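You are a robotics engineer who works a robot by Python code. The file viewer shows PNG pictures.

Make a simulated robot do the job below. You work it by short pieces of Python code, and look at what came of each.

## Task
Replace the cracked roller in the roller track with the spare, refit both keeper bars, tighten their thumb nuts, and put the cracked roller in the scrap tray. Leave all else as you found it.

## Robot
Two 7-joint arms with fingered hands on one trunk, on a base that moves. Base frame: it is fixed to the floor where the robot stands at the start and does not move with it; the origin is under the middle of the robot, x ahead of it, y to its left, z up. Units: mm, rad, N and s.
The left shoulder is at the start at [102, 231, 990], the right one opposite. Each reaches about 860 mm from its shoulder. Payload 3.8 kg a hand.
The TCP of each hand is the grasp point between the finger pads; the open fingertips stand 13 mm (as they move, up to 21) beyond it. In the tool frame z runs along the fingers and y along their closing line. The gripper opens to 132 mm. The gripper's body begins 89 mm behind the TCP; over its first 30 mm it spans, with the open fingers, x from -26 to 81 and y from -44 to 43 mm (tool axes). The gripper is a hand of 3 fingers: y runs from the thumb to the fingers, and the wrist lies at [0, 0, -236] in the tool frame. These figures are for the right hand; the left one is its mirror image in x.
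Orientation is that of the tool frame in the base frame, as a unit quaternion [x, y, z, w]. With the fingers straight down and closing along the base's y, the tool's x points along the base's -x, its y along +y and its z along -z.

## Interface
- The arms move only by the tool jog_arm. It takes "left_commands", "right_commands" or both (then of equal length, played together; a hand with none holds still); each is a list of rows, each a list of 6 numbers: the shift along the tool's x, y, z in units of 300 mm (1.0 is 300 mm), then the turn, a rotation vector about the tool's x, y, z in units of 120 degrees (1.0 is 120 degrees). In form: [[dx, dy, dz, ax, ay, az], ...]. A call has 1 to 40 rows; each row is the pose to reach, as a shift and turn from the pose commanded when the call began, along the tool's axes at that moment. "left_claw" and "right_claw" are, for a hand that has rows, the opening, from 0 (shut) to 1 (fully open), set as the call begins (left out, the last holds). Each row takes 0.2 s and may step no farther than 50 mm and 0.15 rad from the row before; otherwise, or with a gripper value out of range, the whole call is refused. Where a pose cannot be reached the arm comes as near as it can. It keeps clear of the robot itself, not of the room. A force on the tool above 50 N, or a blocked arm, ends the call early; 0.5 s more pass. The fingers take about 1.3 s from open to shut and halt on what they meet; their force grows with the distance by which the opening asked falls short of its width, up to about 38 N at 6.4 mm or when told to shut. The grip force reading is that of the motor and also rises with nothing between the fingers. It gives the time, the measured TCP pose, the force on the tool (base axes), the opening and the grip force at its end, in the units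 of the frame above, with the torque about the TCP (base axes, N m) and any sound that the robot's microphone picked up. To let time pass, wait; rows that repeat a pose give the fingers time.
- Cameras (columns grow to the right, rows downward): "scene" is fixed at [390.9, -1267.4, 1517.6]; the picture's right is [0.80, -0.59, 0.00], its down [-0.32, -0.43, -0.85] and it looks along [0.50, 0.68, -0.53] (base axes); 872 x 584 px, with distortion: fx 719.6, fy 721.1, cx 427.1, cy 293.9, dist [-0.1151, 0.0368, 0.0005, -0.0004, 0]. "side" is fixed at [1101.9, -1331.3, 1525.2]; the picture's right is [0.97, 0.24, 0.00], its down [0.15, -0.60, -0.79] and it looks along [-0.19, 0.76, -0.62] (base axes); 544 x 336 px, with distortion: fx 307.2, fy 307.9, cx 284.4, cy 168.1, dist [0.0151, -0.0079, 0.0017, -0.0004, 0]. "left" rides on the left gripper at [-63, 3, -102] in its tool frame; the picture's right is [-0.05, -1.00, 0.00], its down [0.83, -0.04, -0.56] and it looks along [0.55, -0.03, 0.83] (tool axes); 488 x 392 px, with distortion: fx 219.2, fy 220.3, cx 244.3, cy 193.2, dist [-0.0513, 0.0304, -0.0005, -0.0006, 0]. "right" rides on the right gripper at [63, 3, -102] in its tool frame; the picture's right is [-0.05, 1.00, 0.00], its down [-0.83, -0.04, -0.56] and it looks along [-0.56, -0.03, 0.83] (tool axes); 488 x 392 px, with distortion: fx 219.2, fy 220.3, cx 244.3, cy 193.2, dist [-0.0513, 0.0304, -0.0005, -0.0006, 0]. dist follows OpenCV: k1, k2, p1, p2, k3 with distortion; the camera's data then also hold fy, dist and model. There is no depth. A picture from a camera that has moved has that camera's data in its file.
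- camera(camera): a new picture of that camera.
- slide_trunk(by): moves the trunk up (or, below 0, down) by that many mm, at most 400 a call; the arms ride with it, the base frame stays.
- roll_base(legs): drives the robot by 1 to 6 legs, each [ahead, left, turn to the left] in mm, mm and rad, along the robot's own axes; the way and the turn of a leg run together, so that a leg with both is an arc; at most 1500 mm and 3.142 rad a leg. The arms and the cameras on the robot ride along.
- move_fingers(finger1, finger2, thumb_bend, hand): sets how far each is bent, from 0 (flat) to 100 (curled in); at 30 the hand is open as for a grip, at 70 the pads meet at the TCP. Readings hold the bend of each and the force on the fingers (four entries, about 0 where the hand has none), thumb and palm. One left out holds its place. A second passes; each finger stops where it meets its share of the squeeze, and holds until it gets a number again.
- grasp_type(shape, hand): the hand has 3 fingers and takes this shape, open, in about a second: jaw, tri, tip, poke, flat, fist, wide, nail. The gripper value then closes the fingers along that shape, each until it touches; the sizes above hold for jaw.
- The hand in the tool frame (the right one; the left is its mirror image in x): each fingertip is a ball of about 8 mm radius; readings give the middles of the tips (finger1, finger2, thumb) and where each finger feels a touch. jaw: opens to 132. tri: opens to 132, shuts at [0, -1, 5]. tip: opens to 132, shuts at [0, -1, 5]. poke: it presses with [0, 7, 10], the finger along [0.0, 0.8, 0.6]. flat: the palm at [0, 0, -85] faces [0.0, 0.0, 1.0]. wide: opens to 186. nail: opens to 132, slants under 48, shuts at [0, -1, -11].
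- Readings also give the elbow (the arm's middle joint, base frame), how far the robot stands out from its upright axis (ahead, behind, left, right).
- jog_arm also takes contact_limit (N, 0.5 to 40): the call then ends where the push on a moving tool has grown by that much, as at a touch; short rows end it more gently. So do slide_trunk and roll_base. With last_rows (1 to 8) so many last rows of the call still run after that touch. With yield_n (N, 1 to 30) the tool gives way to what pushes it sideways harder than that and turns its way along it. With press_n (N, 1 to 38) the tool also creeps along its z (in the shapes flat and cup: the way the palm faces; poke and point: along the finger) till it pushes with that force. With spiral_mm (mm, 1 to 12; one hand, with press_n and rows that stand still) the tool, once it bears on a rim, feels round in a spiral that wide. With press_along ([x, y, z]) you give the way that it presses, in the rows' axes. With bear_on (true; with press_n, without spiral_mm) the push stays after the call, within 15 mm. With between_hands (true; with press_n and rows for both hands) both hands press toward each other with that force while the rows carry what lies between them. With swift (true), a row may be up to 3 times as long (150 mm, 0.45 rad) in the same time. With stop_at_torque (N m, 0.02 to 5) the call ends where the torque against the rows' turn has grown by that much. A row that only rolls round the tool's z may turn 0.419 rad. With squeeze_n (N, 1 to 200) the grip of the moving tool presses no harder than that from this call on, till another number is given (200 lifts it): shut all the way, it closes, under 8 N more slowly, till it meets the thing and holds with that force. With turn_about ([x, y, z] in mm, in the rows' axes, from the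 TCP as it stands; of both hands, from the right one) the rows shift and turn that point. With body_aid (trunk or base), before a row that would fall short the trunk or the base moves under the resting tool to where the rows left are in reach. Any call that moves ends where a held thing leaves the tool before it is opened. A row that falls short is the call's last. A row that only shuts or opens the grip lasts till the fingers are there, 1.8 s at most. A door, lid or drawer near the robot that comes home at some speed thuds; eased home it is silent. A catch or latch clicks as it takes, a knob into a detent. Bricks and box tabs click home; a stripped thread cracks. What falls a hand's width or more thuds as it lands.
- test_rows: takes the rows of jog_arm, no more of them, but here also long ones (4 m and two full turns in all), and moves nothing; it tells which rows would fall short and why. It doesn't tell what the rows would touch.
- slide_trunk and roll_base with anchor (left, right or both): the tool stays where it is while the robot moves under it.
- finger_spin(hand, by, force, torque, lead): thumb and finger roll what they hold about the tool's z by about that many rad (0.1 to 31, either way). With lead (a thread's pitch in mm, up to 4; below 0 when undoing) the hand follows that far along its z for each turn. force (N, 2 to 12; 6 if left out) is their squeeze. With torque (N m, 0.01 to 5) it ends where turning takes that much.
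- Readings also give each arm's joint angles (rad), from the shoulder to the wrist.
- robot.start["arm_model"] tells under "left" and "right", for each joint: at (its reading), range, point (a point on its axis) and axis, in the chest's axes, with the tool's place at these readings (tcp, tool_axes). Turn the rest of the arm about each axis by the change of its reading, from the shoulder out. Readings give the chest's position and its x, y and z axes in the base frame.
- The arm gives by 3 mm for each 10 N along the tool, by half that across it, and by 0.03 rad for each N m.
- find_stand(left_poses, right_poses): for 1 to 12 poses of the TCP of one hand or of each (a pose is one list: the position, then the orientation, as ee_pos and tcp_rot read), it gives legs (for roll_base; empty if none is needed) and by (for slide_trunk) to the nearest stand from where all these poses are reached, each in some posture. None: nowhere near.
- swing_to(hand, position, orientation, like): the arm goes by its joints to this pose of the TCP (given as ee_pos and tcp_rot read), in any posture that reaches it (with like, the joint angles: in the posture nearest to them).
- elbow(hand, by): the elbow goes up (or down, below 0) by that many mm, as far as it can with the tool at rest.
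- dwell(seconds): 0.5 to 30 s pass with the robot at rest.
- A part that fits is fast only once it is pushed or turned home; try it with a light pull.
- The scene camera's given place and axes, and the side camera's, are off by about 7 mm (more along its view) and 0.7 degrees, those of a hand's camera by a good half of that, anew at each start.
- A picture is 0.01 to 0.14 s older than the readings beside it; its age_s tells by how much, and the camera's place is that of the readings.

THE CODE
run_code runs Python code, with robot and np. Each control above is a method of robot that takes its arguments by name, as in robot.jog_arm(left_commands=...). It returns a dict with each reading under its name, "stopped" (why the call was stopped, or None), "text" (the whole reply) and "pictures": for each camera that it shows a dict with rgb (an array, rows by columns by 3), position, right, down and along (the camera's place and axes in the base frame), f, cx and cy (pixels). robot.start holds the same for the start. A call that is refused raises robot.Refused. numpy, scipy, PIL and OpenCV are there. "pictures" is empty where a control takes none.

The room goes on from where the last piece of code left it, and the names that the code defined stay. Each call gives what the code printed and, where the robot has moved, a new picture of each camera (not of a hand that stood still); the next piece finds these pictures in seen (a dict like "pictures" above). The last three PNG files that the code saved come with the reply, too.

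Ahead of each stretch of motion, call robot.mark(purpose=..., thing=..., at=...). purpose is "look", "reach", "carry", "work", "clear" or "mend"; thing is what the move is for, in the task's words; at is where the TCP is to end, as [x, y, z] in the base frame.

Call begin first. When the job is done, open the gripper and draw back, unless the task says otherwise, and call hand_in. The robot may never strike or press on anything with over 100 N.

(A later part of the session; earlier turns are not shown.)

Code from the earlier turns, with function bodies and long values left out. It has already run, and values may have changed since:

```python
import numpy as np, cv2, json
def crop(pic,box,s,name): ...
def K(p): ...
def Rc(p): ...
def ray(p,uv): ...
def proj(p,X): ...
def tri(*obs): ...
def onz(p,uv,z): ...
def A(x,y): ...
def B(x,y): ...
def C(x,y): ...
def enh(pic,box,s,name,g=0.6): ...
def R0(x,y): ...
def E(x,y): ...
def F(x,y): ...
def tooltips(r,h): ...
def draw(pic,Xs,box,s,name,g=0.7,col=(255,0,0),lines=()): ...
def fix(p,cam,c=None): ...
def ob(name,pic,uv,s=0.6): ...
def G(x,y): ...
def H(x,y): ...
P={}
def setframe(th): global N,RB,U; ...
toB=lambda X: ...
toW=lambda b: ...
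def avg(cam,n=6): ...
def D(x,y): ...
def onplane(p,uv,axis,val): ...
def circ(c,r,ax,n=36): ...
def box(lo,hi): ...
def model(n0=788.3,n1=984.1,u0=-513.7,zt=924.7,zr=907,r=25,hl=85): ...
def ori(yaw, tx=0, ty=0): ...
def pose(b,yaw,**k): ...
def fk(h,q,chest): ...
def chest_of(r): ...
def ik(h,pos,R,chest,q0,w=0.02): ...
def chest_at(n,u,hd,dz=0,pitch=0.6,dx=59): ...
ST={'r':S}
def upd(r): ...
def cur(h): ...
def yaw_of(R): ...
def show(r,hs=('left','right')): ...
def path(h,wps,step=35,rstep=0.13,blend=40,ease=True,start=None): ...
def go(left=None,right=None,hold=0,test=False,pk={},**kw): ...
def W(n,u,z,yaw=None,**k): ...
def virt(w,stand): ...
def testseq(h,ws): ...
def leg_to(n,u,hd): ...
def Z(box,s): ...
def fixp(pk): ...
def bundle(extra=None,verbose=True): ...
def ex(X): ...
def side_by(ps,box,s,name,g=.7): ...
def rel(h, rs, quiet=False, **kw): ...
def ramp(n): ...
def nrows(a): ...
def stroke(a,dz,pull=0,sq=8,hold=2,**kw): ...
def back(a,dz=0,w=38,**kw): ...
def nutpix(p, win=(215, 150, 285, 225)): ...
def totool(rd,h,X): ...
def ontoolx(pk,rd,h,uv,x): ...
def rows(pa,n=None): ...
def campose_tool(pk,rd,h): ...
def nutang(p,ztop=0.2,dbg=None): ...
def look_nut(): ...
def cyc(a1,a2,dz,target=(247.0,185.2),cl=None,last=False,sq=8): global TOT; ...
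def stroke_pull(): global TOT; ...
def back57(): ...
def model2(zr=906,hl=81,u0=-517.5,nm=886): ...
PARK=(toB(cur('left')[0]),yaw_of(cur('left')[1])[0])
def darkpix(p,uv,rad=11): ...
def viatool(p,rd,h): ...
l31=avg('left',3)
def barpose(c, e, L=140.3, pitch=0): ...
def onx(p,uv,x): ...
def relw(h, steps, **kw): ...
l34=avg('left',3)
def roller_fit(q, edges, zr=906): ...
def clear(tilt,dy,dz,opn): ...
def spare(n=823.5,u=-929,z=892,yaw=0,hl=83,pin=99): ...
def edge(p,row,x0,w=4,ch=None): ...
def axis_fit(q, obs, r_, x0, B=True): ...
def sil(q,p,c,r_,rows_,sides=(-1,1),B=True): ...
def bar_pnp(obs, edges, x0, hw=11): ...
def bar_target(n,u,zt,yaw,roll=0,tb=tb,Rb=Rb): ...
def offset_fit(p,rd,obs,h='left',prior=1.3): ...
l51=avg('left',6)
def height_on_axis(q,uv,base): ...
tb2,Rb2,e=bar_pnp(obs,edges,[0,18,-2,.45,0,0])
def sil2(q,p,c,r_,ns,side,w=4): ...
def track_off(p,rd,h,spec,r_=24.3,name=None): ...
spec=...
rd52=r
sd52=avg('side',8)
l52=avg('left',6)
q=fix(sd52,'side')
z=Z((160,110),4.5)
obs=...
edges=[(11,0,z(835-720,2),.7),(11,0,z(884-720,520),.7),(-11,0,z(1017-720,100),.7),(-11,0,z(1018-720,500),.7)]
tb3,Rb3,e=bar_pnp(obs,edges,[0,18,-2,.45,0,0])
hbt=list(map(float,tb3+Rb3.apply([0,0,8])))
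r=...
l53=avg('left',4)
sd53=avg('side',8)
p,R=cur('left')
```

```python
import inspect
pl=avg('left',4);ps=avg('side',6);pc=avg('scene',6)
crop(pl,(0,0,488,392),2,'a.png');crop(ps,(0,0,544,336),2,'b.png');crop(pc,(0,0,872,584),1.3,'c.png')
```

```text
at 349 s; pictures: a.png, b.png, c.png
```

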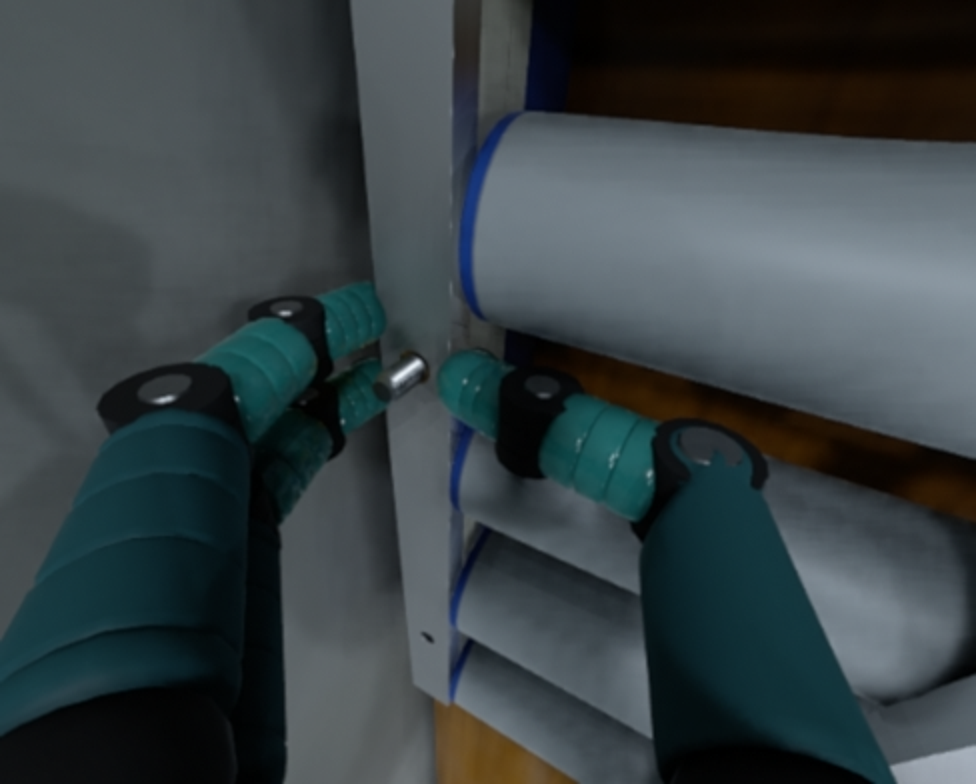

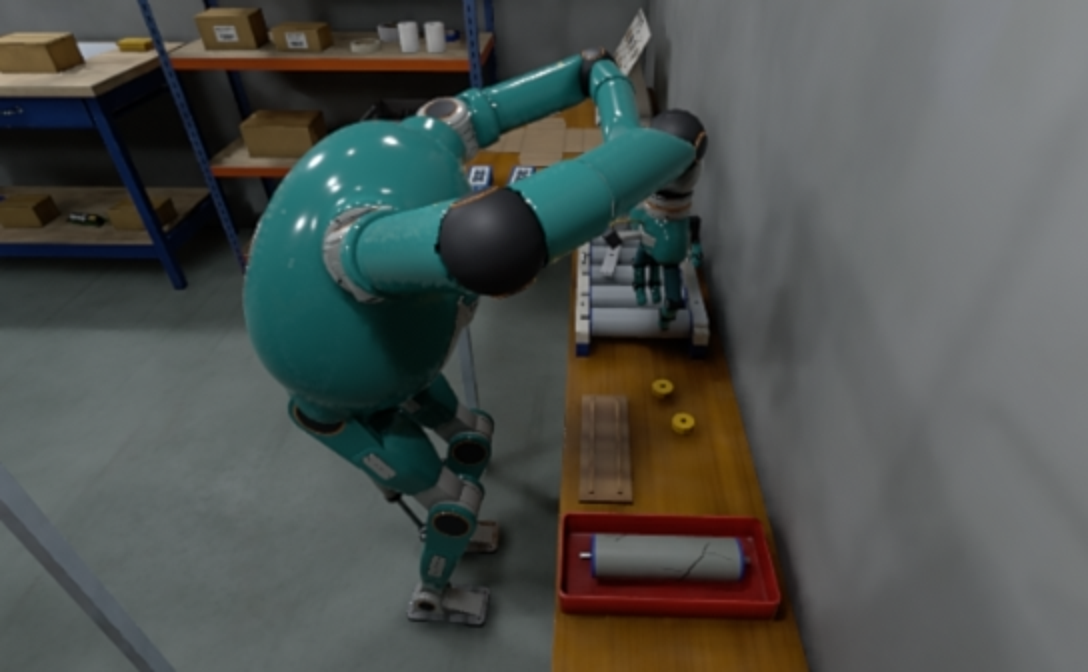

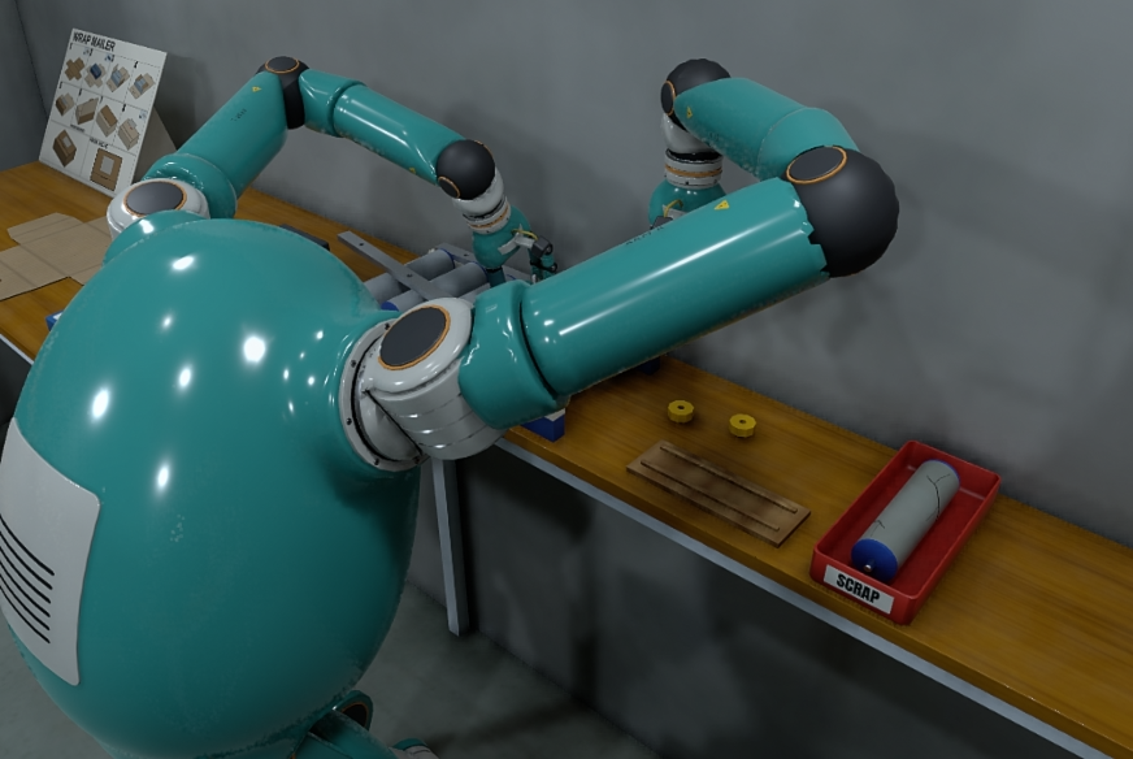

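```python
robot.mark(purpose='clear',thing='far keeper bar',at=toW((900,-520,1000)).tolist())
r=robot.move_fingers(finger1=51,finger2=51,thumb_bend=63,hand='left');show(r,['left']);print(r['left_bend'],r.get('left_touch'))
pl2=avg('left',4);side_by([pl,pl2],(120,100,360,392),2.5,'a.png')
```

```text
t 350.5 stopped: None
  left B [ 965.9 -519.9  919.2] yaw -89.5 tilt [25.9  0.6] F [-0.5 -0.2 -0.5] M [-0.01, -0.01, -0.01] w 45.3 gf 0.0
    tips [[-12.3, 38.9, 6.3], [12.3, 38.5, 6.4], [-0.4, -19.7, 4.3]] ff [0.0, 0.0, 0.0, 0.0, 0.0, 0.0] q [2.066, 1.028, -1.524, 2.089, -1.902, 1.354, -1.541]
   {'left_mean force': [0.01, -0.05, -0.26], 'right_mean force': [0.16, 0.25, -0.11]}
   [51.0, 51.0, 63.0] None
at 350 s; pictures: scene, left, side, a.png
```

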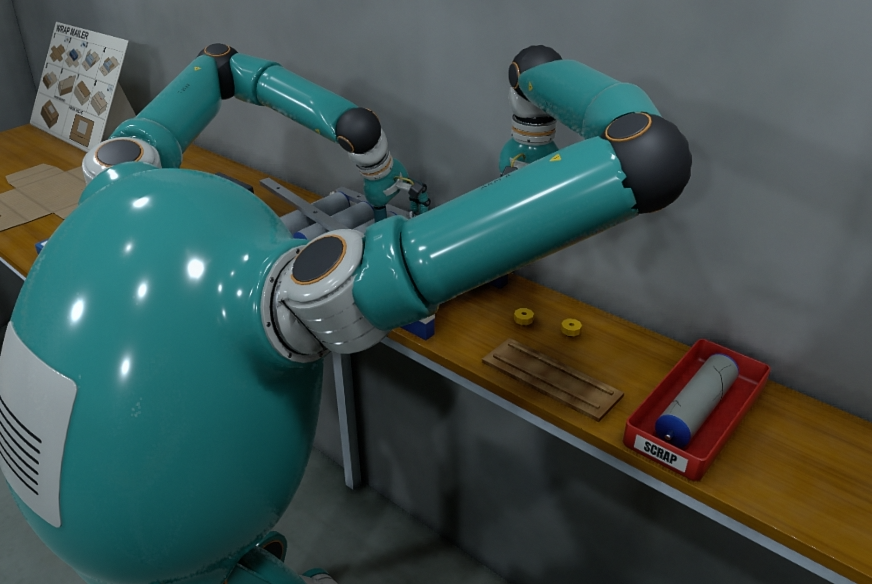

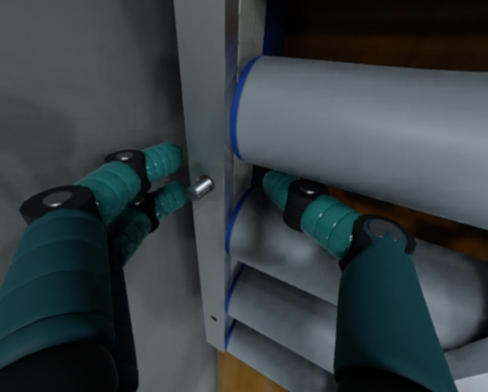

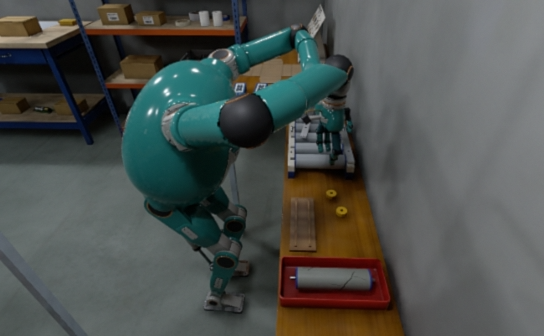

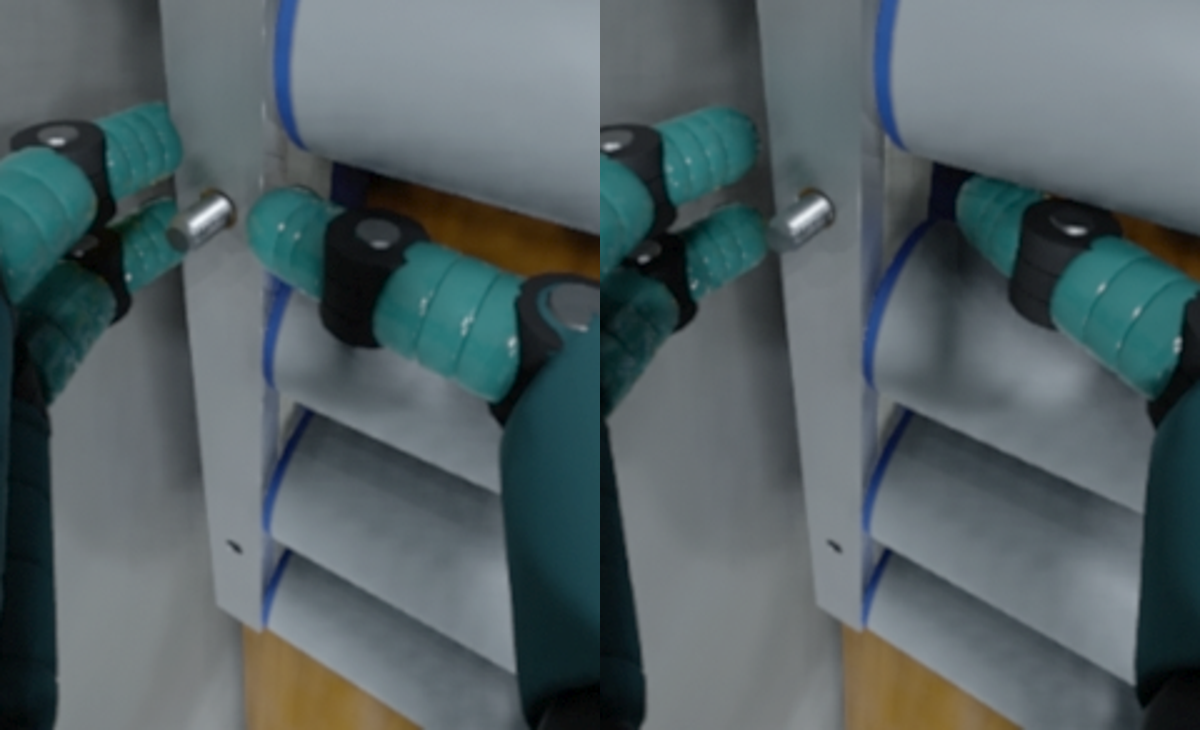

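```python
print(PARK, P)
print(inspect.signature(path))
wp=[W(965,-520,968,-89.5,ty=-26),W(905,-490,1005,-30,ty=-10),W(875,-420,1005,40),W(865,-385,985,80.2)]
go(left=wp,test=True,pk=dict(step=25,rstep=.14,blend=20))
```

```text
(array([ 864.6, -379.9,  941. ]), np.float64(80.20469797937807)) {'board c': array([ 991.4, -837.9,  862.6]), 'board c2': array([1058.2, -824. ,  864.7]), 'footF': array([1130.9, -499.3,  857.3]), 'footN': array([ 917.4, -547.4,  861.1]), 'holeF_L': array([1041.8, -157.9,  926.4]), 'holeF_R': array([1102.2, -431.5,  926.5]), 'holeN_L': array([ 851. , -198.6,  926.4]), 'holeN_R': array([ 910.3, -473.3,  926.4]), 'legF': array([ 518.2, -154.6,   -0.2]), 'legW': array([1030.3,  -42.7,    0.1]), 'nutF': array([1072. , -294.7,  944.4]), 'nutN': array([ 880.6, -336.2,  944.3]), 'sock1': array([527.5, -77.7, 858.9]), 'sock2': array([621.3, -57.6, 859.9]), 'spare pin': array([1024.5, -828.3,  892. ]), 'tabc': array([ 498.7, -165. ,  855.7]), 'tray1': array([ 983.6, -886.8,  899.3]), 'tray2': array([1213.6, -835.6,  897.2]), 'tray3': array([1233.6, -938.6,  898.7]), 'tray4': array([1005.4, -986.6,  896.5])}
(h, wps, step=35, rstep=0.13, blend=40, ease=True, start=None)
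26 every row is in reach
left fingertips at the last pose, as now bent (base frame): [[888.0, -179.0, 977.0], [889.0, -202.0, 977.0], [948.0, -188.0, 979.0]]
at 350 s; pictures: scene, side
```

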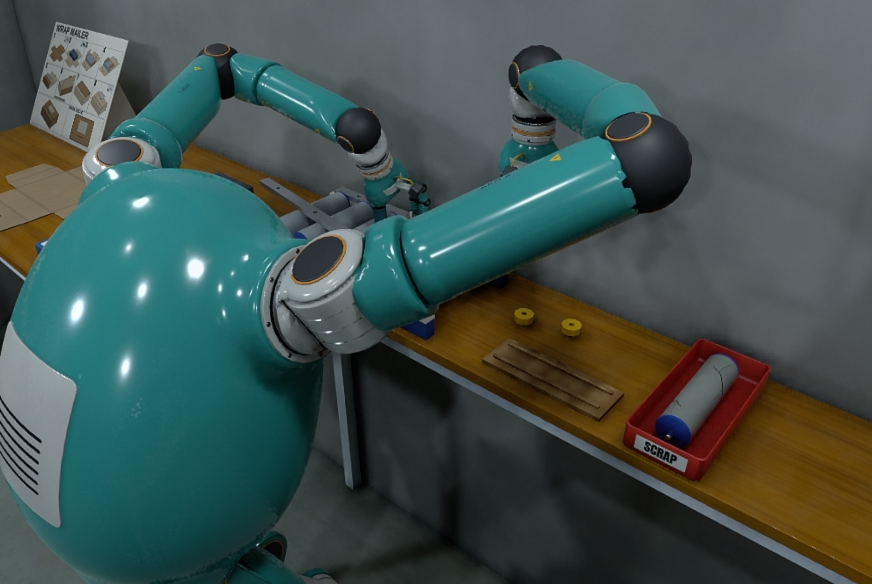

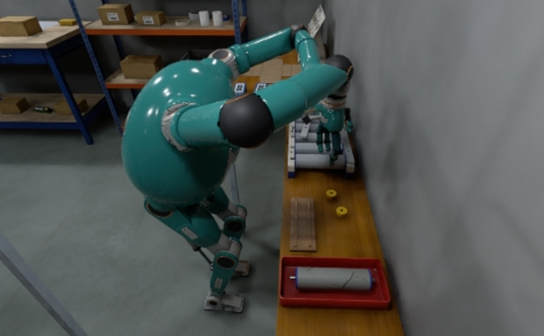

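```python
pa=path('left',wp,step=25,rstep=.14,blend=20);rs=np.array(rows(pa,pa['n']));p0,R0=cur('left')
pts=[toB(p0+R0.apply(r_[:3]*300)) for r_ in rs];print(np.round(pts[:9]))
ok=all(q[0]>961 for q in pts if q[2]<945)
if ok:
    robot.mark(purpose='reach',thing='near keeper bar',at=toW((865,-385,985)).tolist())
    r=go(left=wp,pk=dict(step=25,rstep=.14,blend=20))
    pl=avg('left',4);crop(pl,(0,0,488,392),2,'a.png')
```

```text
[[ 966. -520.  927.]
 [ 965. -520.  944.]
 [ 961. -518.  966.]
 [ 956. -515.  972.]
 [ 949. -512.  978.]
 [ 942. -508.  982.]
 [ 934. -504.  987.]
 [ 926. -501.  992.]
 [ 919. -497.  996.]]
t 356.2 stopped: None
  left B [ 865.  -384.5  982.5] yaw 80.0 tilt [ 0.3 -0.2] F [ 0.2  0.5 -0.8] M [0.0, 0.02, 0.02] w 45.5 gf 0.2
    tips [[-12.3, 38.9, 6.3], [12.3, 38.5, 6.4], [-0.4, -19.7, 4.3]] ff [0.0, 0.1, 0.0, 0.1, 0.0, 0.0] q [2.176, 1.482, -1.496, 2.122, -1.227, 1.511, 0.922]
   {"left joints allow a turn about the tool's z of": [3.84, -2.094]}
at 356 s; pictures: scene, left, side, a.png
```

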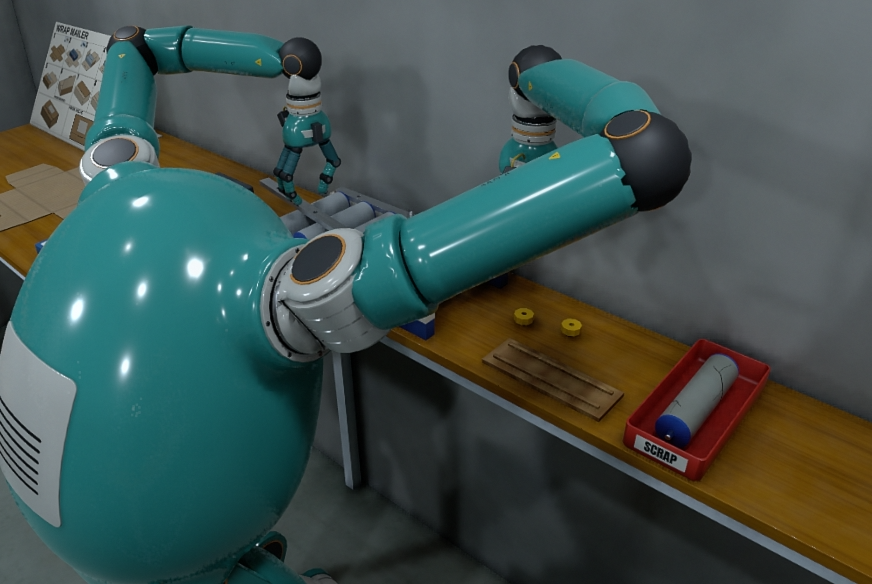

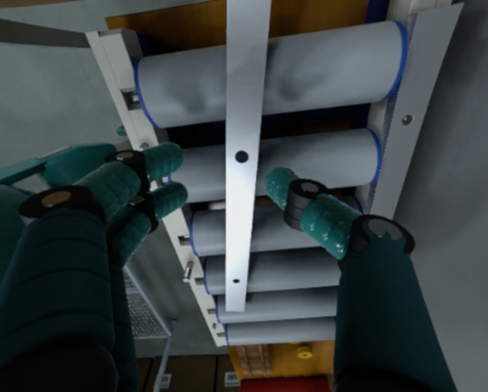

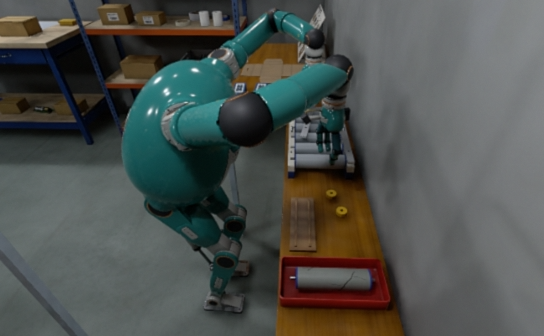

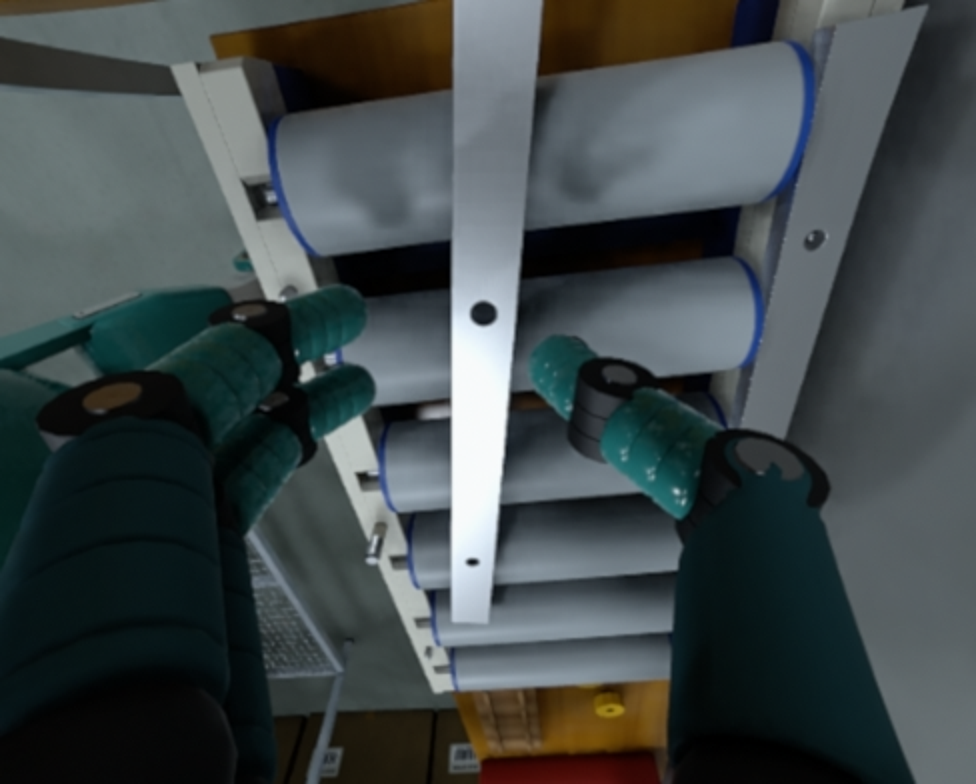

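```python
pl=avg('left',8);rd=ST['r'];pw=viatool(pl,rd,'left')
c=darkpix(pl,(241.5,156.5),9);e=darkpix(pl,(236,281),4.5);print(c,e)
cb,eb=barpose(c,e);print('tool',cb,eb)
p0,R0=cur('left');print('B',toB(p0+R0.apply(cb)),toB(p0+R0.apply(eb)))
for zz in (939,940,941):
    a=toB(onz(pw,c,zz));b=toB(onz(pw,e,zz));print(zz,a,b,np.linalg.norm(a-b),np.degrees(np.arctan2(*(a-b)[1::-1])))
print('far dowel hole',toB(onz(pw,(407.3,119.7),926.4)))
draw(pw,[toW((788,-517.5,z_)) for z_ in (918,940)]+[toW((788,-657.8,918)),toW((788,-377.2,918)),toW((984,-377.2,926.4))],(120,130,300,350),5,'a.png')
draw(pw,[toW((984,-377.2,926.4))],(340,0,488,220),5,'b.png')
```

```text
[241.4 156.3] [235.9 280.6]
tool [ 2.1  0.8 41.1] [142.4   0.6  41.1]
B [ 864.1 -386.6  941.4] [ 840.  -524.8  941.9]
939 [ 863.9 -387.7  939. ] [ 839.3 -528.9  939. ] 143.33412847164232 80.1191799122599
940 [ 864.  -387.2  940. ] [ 839.6 -527.4  940. ] 142.3365812782879 80.11917991225984
941 [ 864.1 -386.8  941. ] [ 839.8 -526.   941. ] 141.3390340849335 80.11917991225992
far dowel hole [ 984.2 -379.5  926.4]
at 356 s; pictures: a.png, b.png
```

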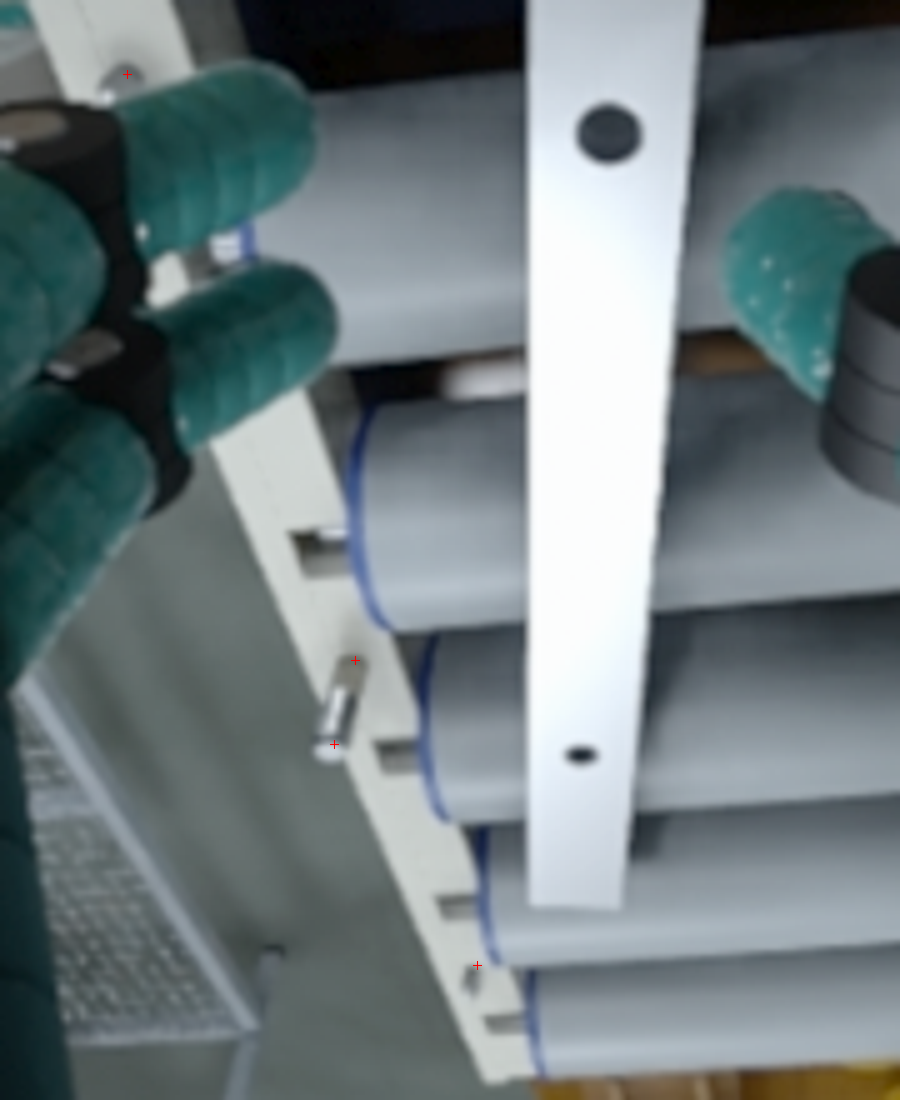

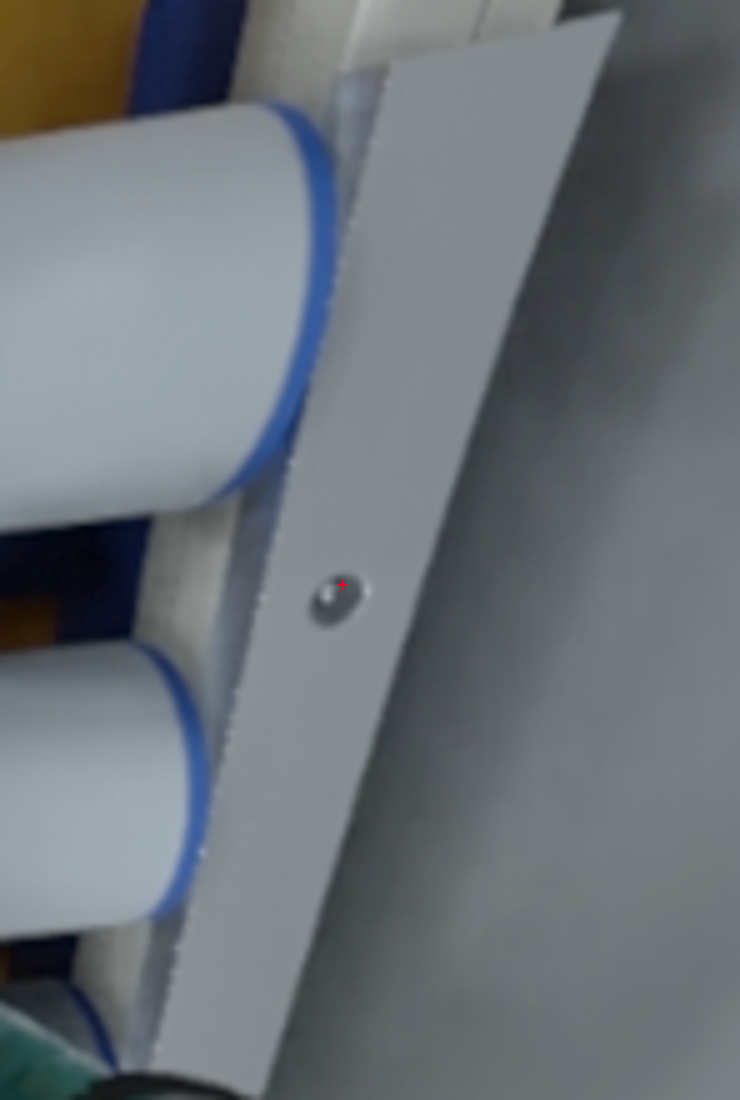

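```python
robot.mark(purpose='reach',thing='near keeper bar',at=toW((864.1,-386.6,941)).tolist())
rs=[[2.1*min(1,2*s),1.0*min(1,2*s),41.3*s,0,0,0] for s in (.08,.25,.48,.7,.87,.96,1)]
r=rel('left',rs,left_claw=36/132);print(r['left_shape'])
pl=avg('left',6);c=darkpix(pl,(243,184),11);e=darkpix(pl,(235,320),5.5);print(c,e,barpose(c,e))
crop(pl,(0,0,488,392),2,'a.png')
```

```text
t 358.1 stopped: None
  left B [ 865.2 -385.6  940.3] yaw 79.9 tilt [ 0.1 -0.2] F [ 0.3 -0.6  1. ] M [0.03, -0.02, 0.02] w 35.7 gf 0.0
    tips [[-11.8, 25.7, 4.8], [11.3, 25.7, 4.5], [-0.2, -27.1, 4.0]] ff [0.0, 0.1, 0.0, 0.0, 0.0, 0.0] q [2.162, 1.471, -1.59, 2.166, -1.299, 1.41, 0.944]
   {"left joints allow a turn about the tool's z of": [3.84, -2.094]}
   jaw
[243.4 185.7] [236.3 321.3] (array([-0.3, -0.8, -1.9]), array([140. ,  -1.2,  -1.9]))
at 358 s; pictures: scene, left, side, a.png
```

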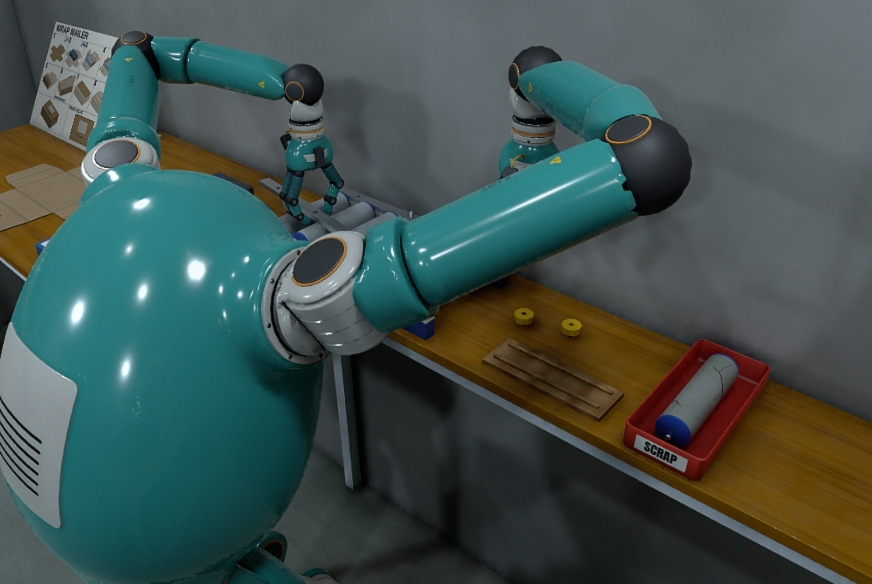

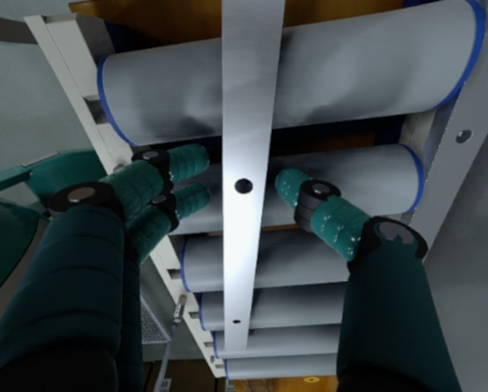

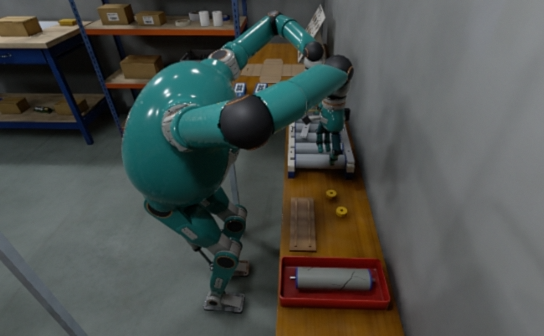

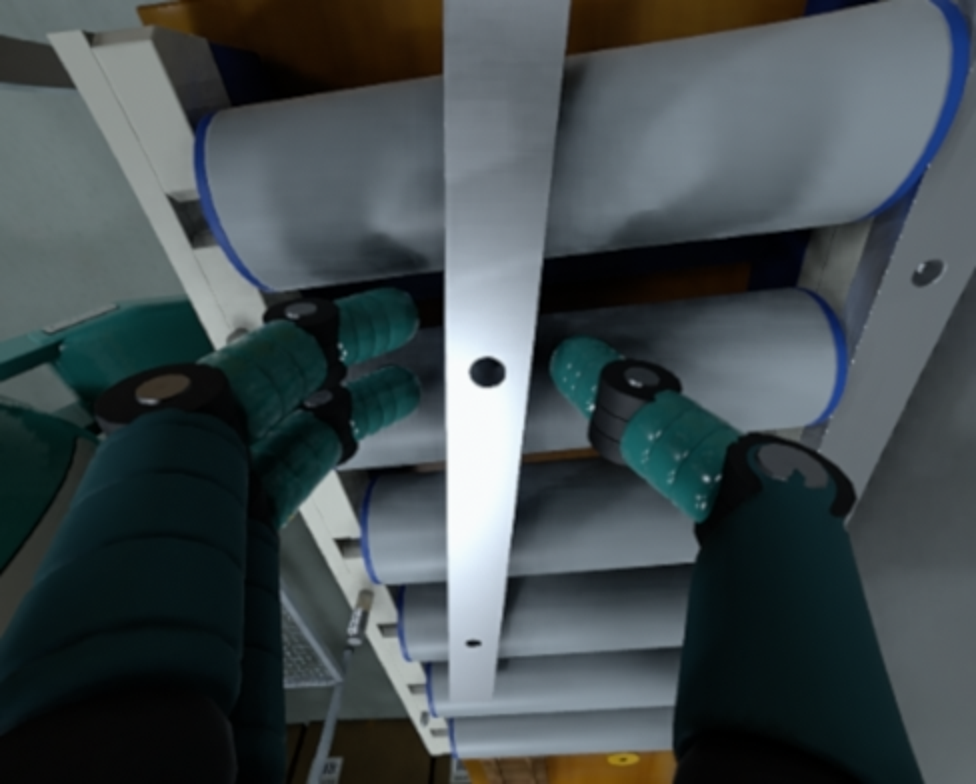

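```python
r=rel('left',[[0,-.3,-1.2,0,0,0]]*3,left_claw=0,squeeze_n=25)
pl=avg('left',6);c=darkpix(pl,(243,184),11);e=darkpix(pl,(235,320),5.5);print(c,e,barpose(c,e),r.get('left_touch'))
crop(pl,(120,100,360,392),3,'a.png')
```

```text
t 359.1 stopped: None
  left B [ 863.9 -385.4  942.5] yaw 79.9 tilt [ 0.1 -0.2] F [0.5 0.2 1.2] M [0.03, 0.03, -0.02] w 18.0 gf 25.0
    tips [[-11.5, 17.3, 5.5], [12.3, 17.7, 5.1], [-0.7, -17.6, 5.0]] ff [2.1, 2.3, 0.1, 0.0, 4.5, 0.0] q [2.164, 1.473, -1.588, 2.164, -1.297, 1.412, 0.944]
   {'left_mean force': [-0.16, -0.31, 0.16], 'left_touch': [[-11.8, 11.2, 4.4], [11.1, 11.3, 5.3], [-0.3, -10.8, 3.9]], 'right_mean force': [-0.23, -0.38, 0.12], "left joints allow a turn about the tool's z of": [3.84, -2.094]}
   [243.1 182.9] [236.3 318.3] (array([-0.6, -0.7,  0.6]), array([139.7,  -1.2,   0.6])) [[-11.8, 11.2, 4.4], [11.1, 11.3, 5.3], [-0.3, -10.8, 3.9]]
at 359 s; pictures: scene, left, side, a.png
```

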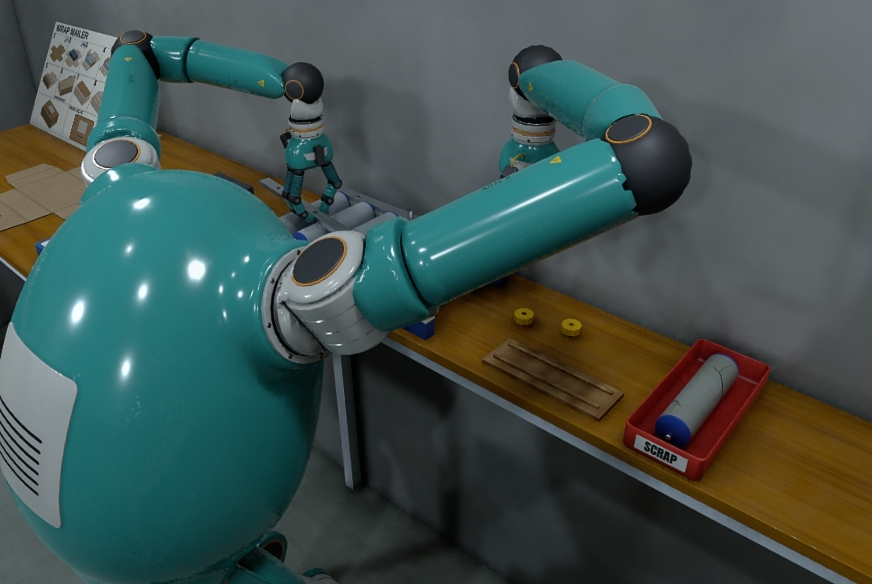

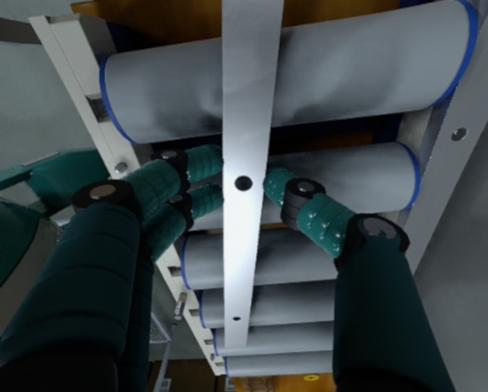

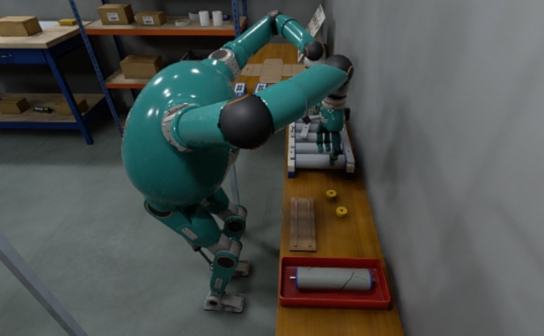

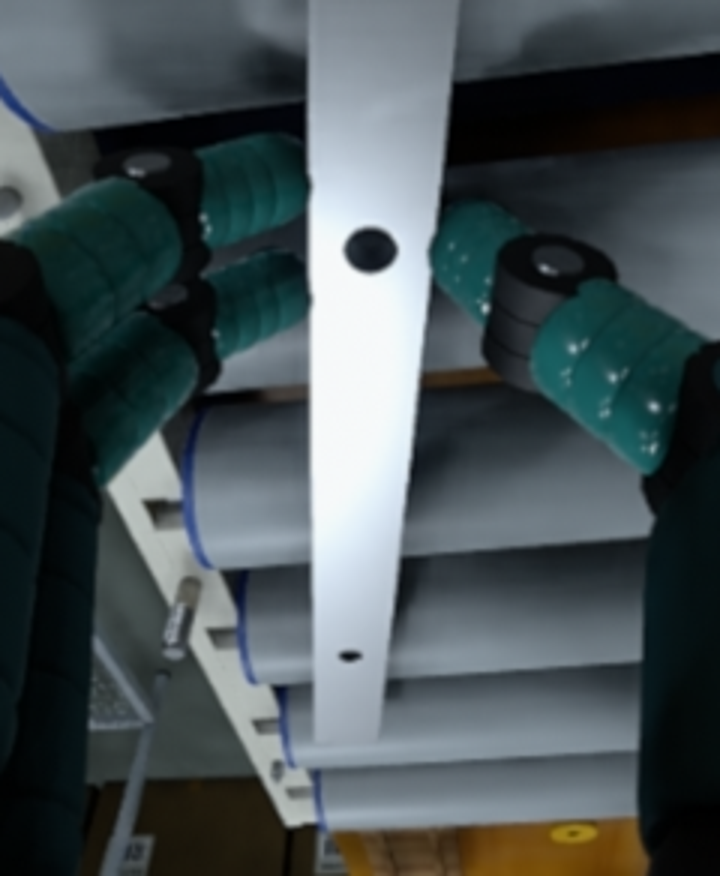

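```python
q=robot.camera(camera='left');print({k:q[k] for k in q if k.startswith('left') or k=='clock'})
pl=avg('left',8);pw=viatool(pl,ST['r'],'left')
draw(pw,[toW((788,-517.5,z_)) for z_ in (918,940)]+[toW((788,-657.8,918)),toW((788,-377.2,918)),toW((788,-377.2,924))],(160,280,260,380),9,'a.png')
draw(pw,[toW((788,-377.2,918)),toW((788,-377.2,924))],(90,135,150,195),12,'b.png')
```

```text
{}
at 359 s; pictures: a.png, b.png
```

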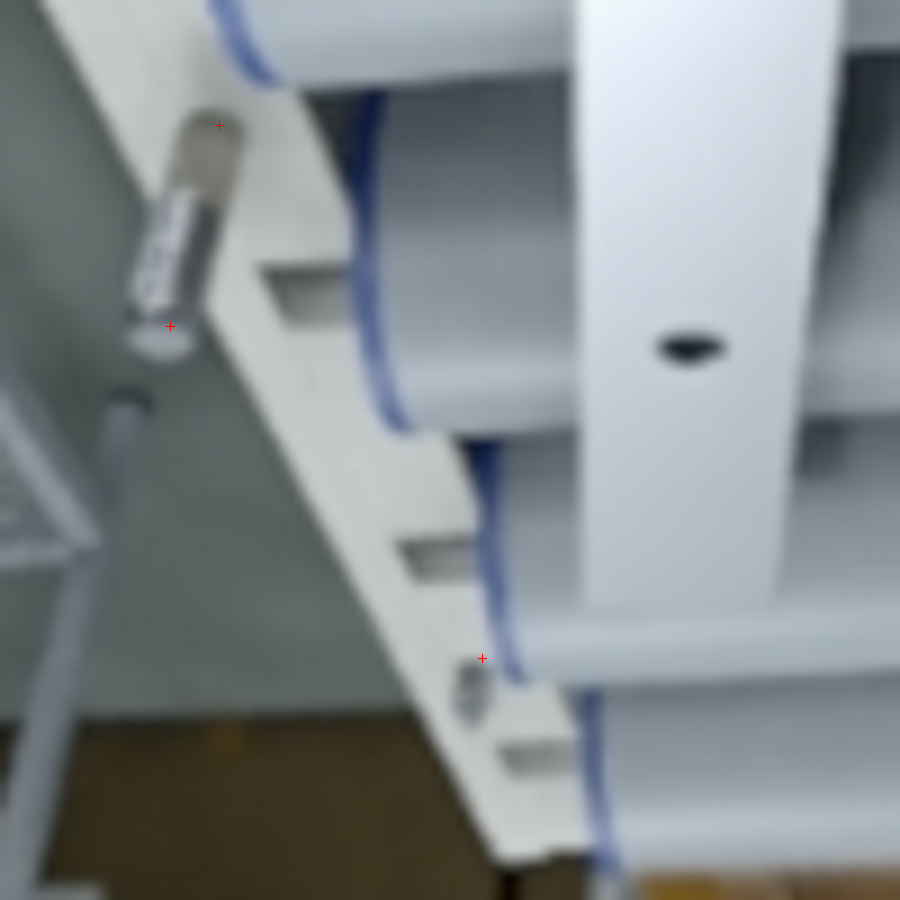

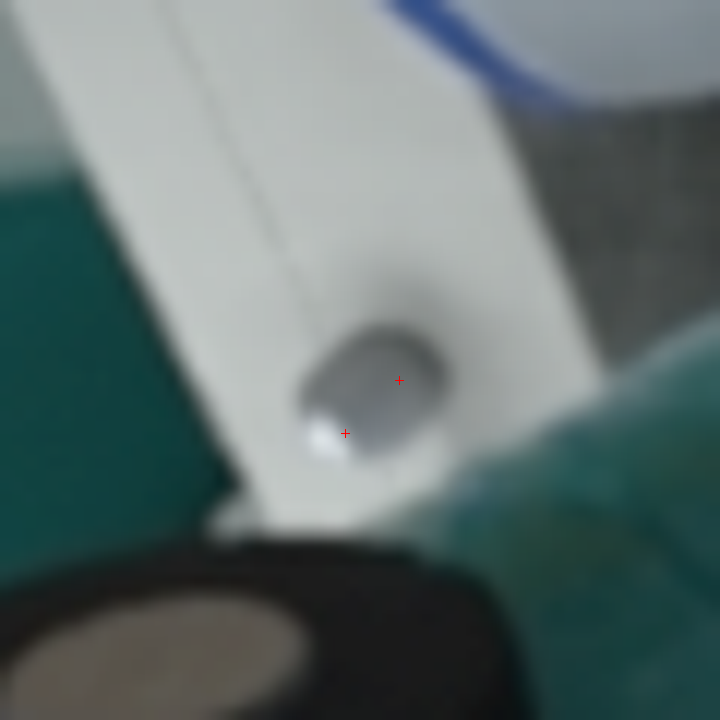

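```python
robot.mark(purpose='carry',thing='near keeper bar',at=toW((788,-517.5,927)).tolist())
r=rel('left',[[0,0,z_,0,0,0] for z_ in (0,-2,-7,-14,-20,-23)],left_claw=0,squeeze_n=25)
pl=avg('left',6);c=darkpix(pl,(243,184),11);e=darkpix(pl,(235,320),5.5);print(c,e,barpose(c,e),r.get('left_touch'))
crop(pl,(120,100,360,392),3,'a.png')
```

```text
t 360.6 stopped: None
  left B [ 864.7 -385.9  963.7] yaw 79.9 tilt [ 0.1 -0.2] F [-0.2 -0.2 -1.8] M [-0.02, -0.01, -0.03] w 18.1 gf 25.0
    tips [[-11.6, 16.6, 4.1], [12.2, 16.9, 4.6], [0.0, -17.0, 2.7]] ff [10.9, 10.9, 0.0, 0.0, 22.0, 0.0] q [2.196, 1.482, -1.557, 2.145, -1.251, 1.463, 0.93]
   {'left_touch': [[-11.8, 10.8, 4.9], [11.2, 11.2, 5.6], [0.1, -10.9, 4.2]], "left joints allow a turn about the tool's z of": [4.014, -2.094]}
   [242.1 183.6] [235.5 318.6] (array([-0.1, -0.1,  0.5]), array([140.2,  -0.5,   0.5])) [[-11.8, 10.8, 4.9], [11.2, 11.2, 5.6], [0.1, -10.9, 4.2]]
at 361 s; pictures: scene, left, side, a.png
```

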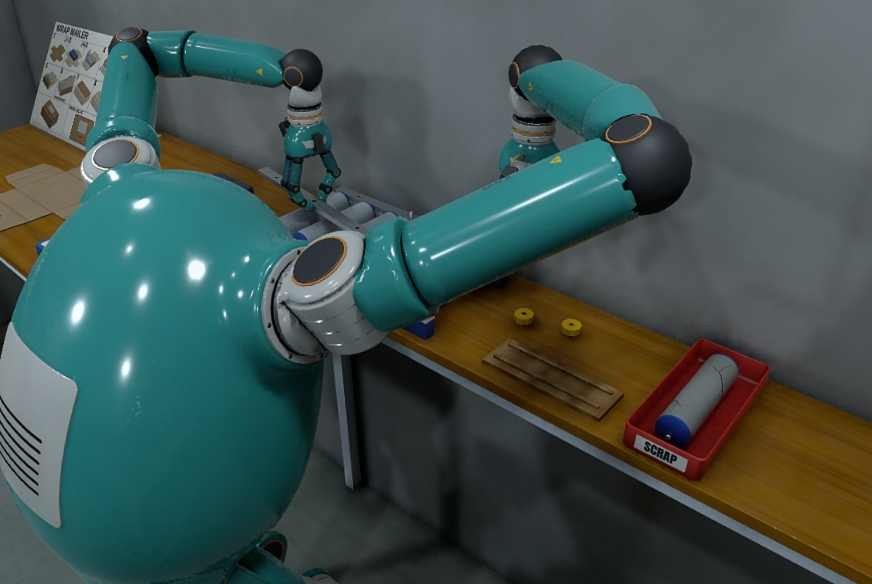

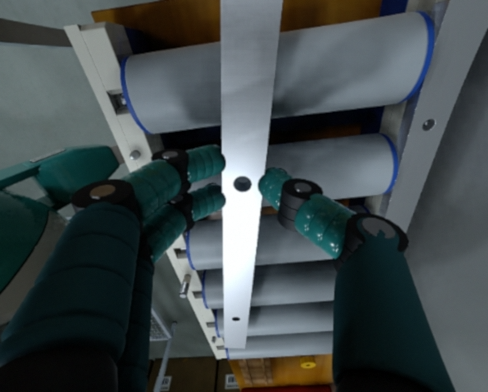

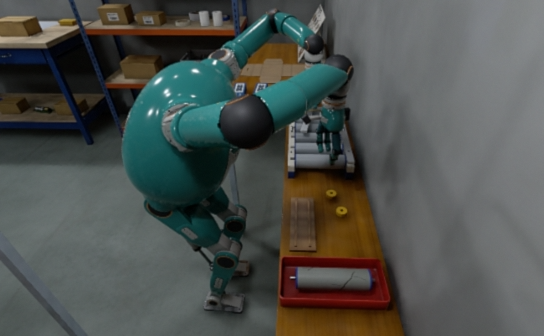

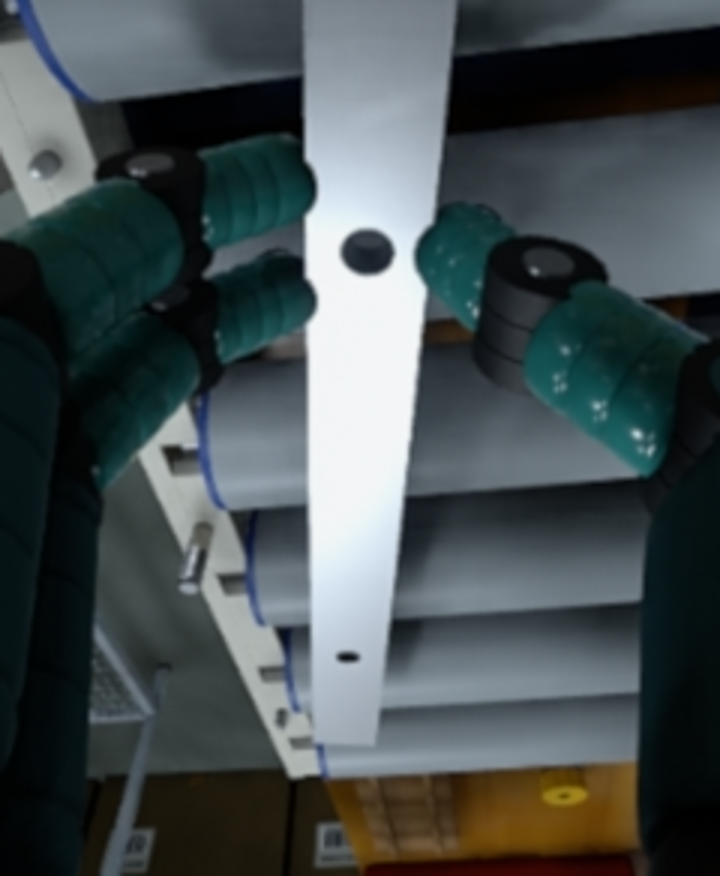

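```python
print(barpose((243,184.7),(235,320)))
r=go(left=[W(830,-450,968,85),W(787.8,-517.7,959,90.1)],pk=dict(step=22,blend=40))
pl=avg('left',8);c=darkpix(pl,(243,184),11);e=darkpix(pl,(235,320),5.5);print(c,e,barpose(c,e))
pw=viatool(pl,ST['r'],'left');crop(pl,(0,0,488,392),2,'a.png')
draw(pw,[toW((788,-517.5,z_)) for z_ in (918,941.5)]+[toW((788,-657.8,918))],(195,130,295,360),5,'b.png')
```

```text
(array([-0.2, -0.6, -0.8]), array([140.1,  -0.1,  -0.8]))
t 362.9 stopped: None
  left B [ 786.7 -516.6  961.4] yaw 90.0 tilt [-0.1  0.3] F [ 0.5 -0.3 -2.3] M [0.0, 0.01, 0.01] w 18.1 gf 25.1
    tips [[-11.6, 16.6, 4.1], [12.2, 16.9, 4.6], [0.0, -17.0, 2.7]] ff [11.0, 11.0, 0.0, 0.0, 22.1, 0.0] q [2.307, 1.119, -1.527, 2.302, -1.21, 1.36, 1.628]
   {'left_touch': [[-11.6, 10.2, 5.4], [11.9, 10.5, 4.6], [-0.1, -10.1, 3.6]], "left joints allow a turn about the tool's z of": [4.712, -1.396]}
   [242.2 183.6] [235.7 318.8] (array([-0.3, -0.2,  0.2]), array([140. ,  -0.6,   0.2]))
at 363 s; pictures: scene, left, side, a.png, b.png
```

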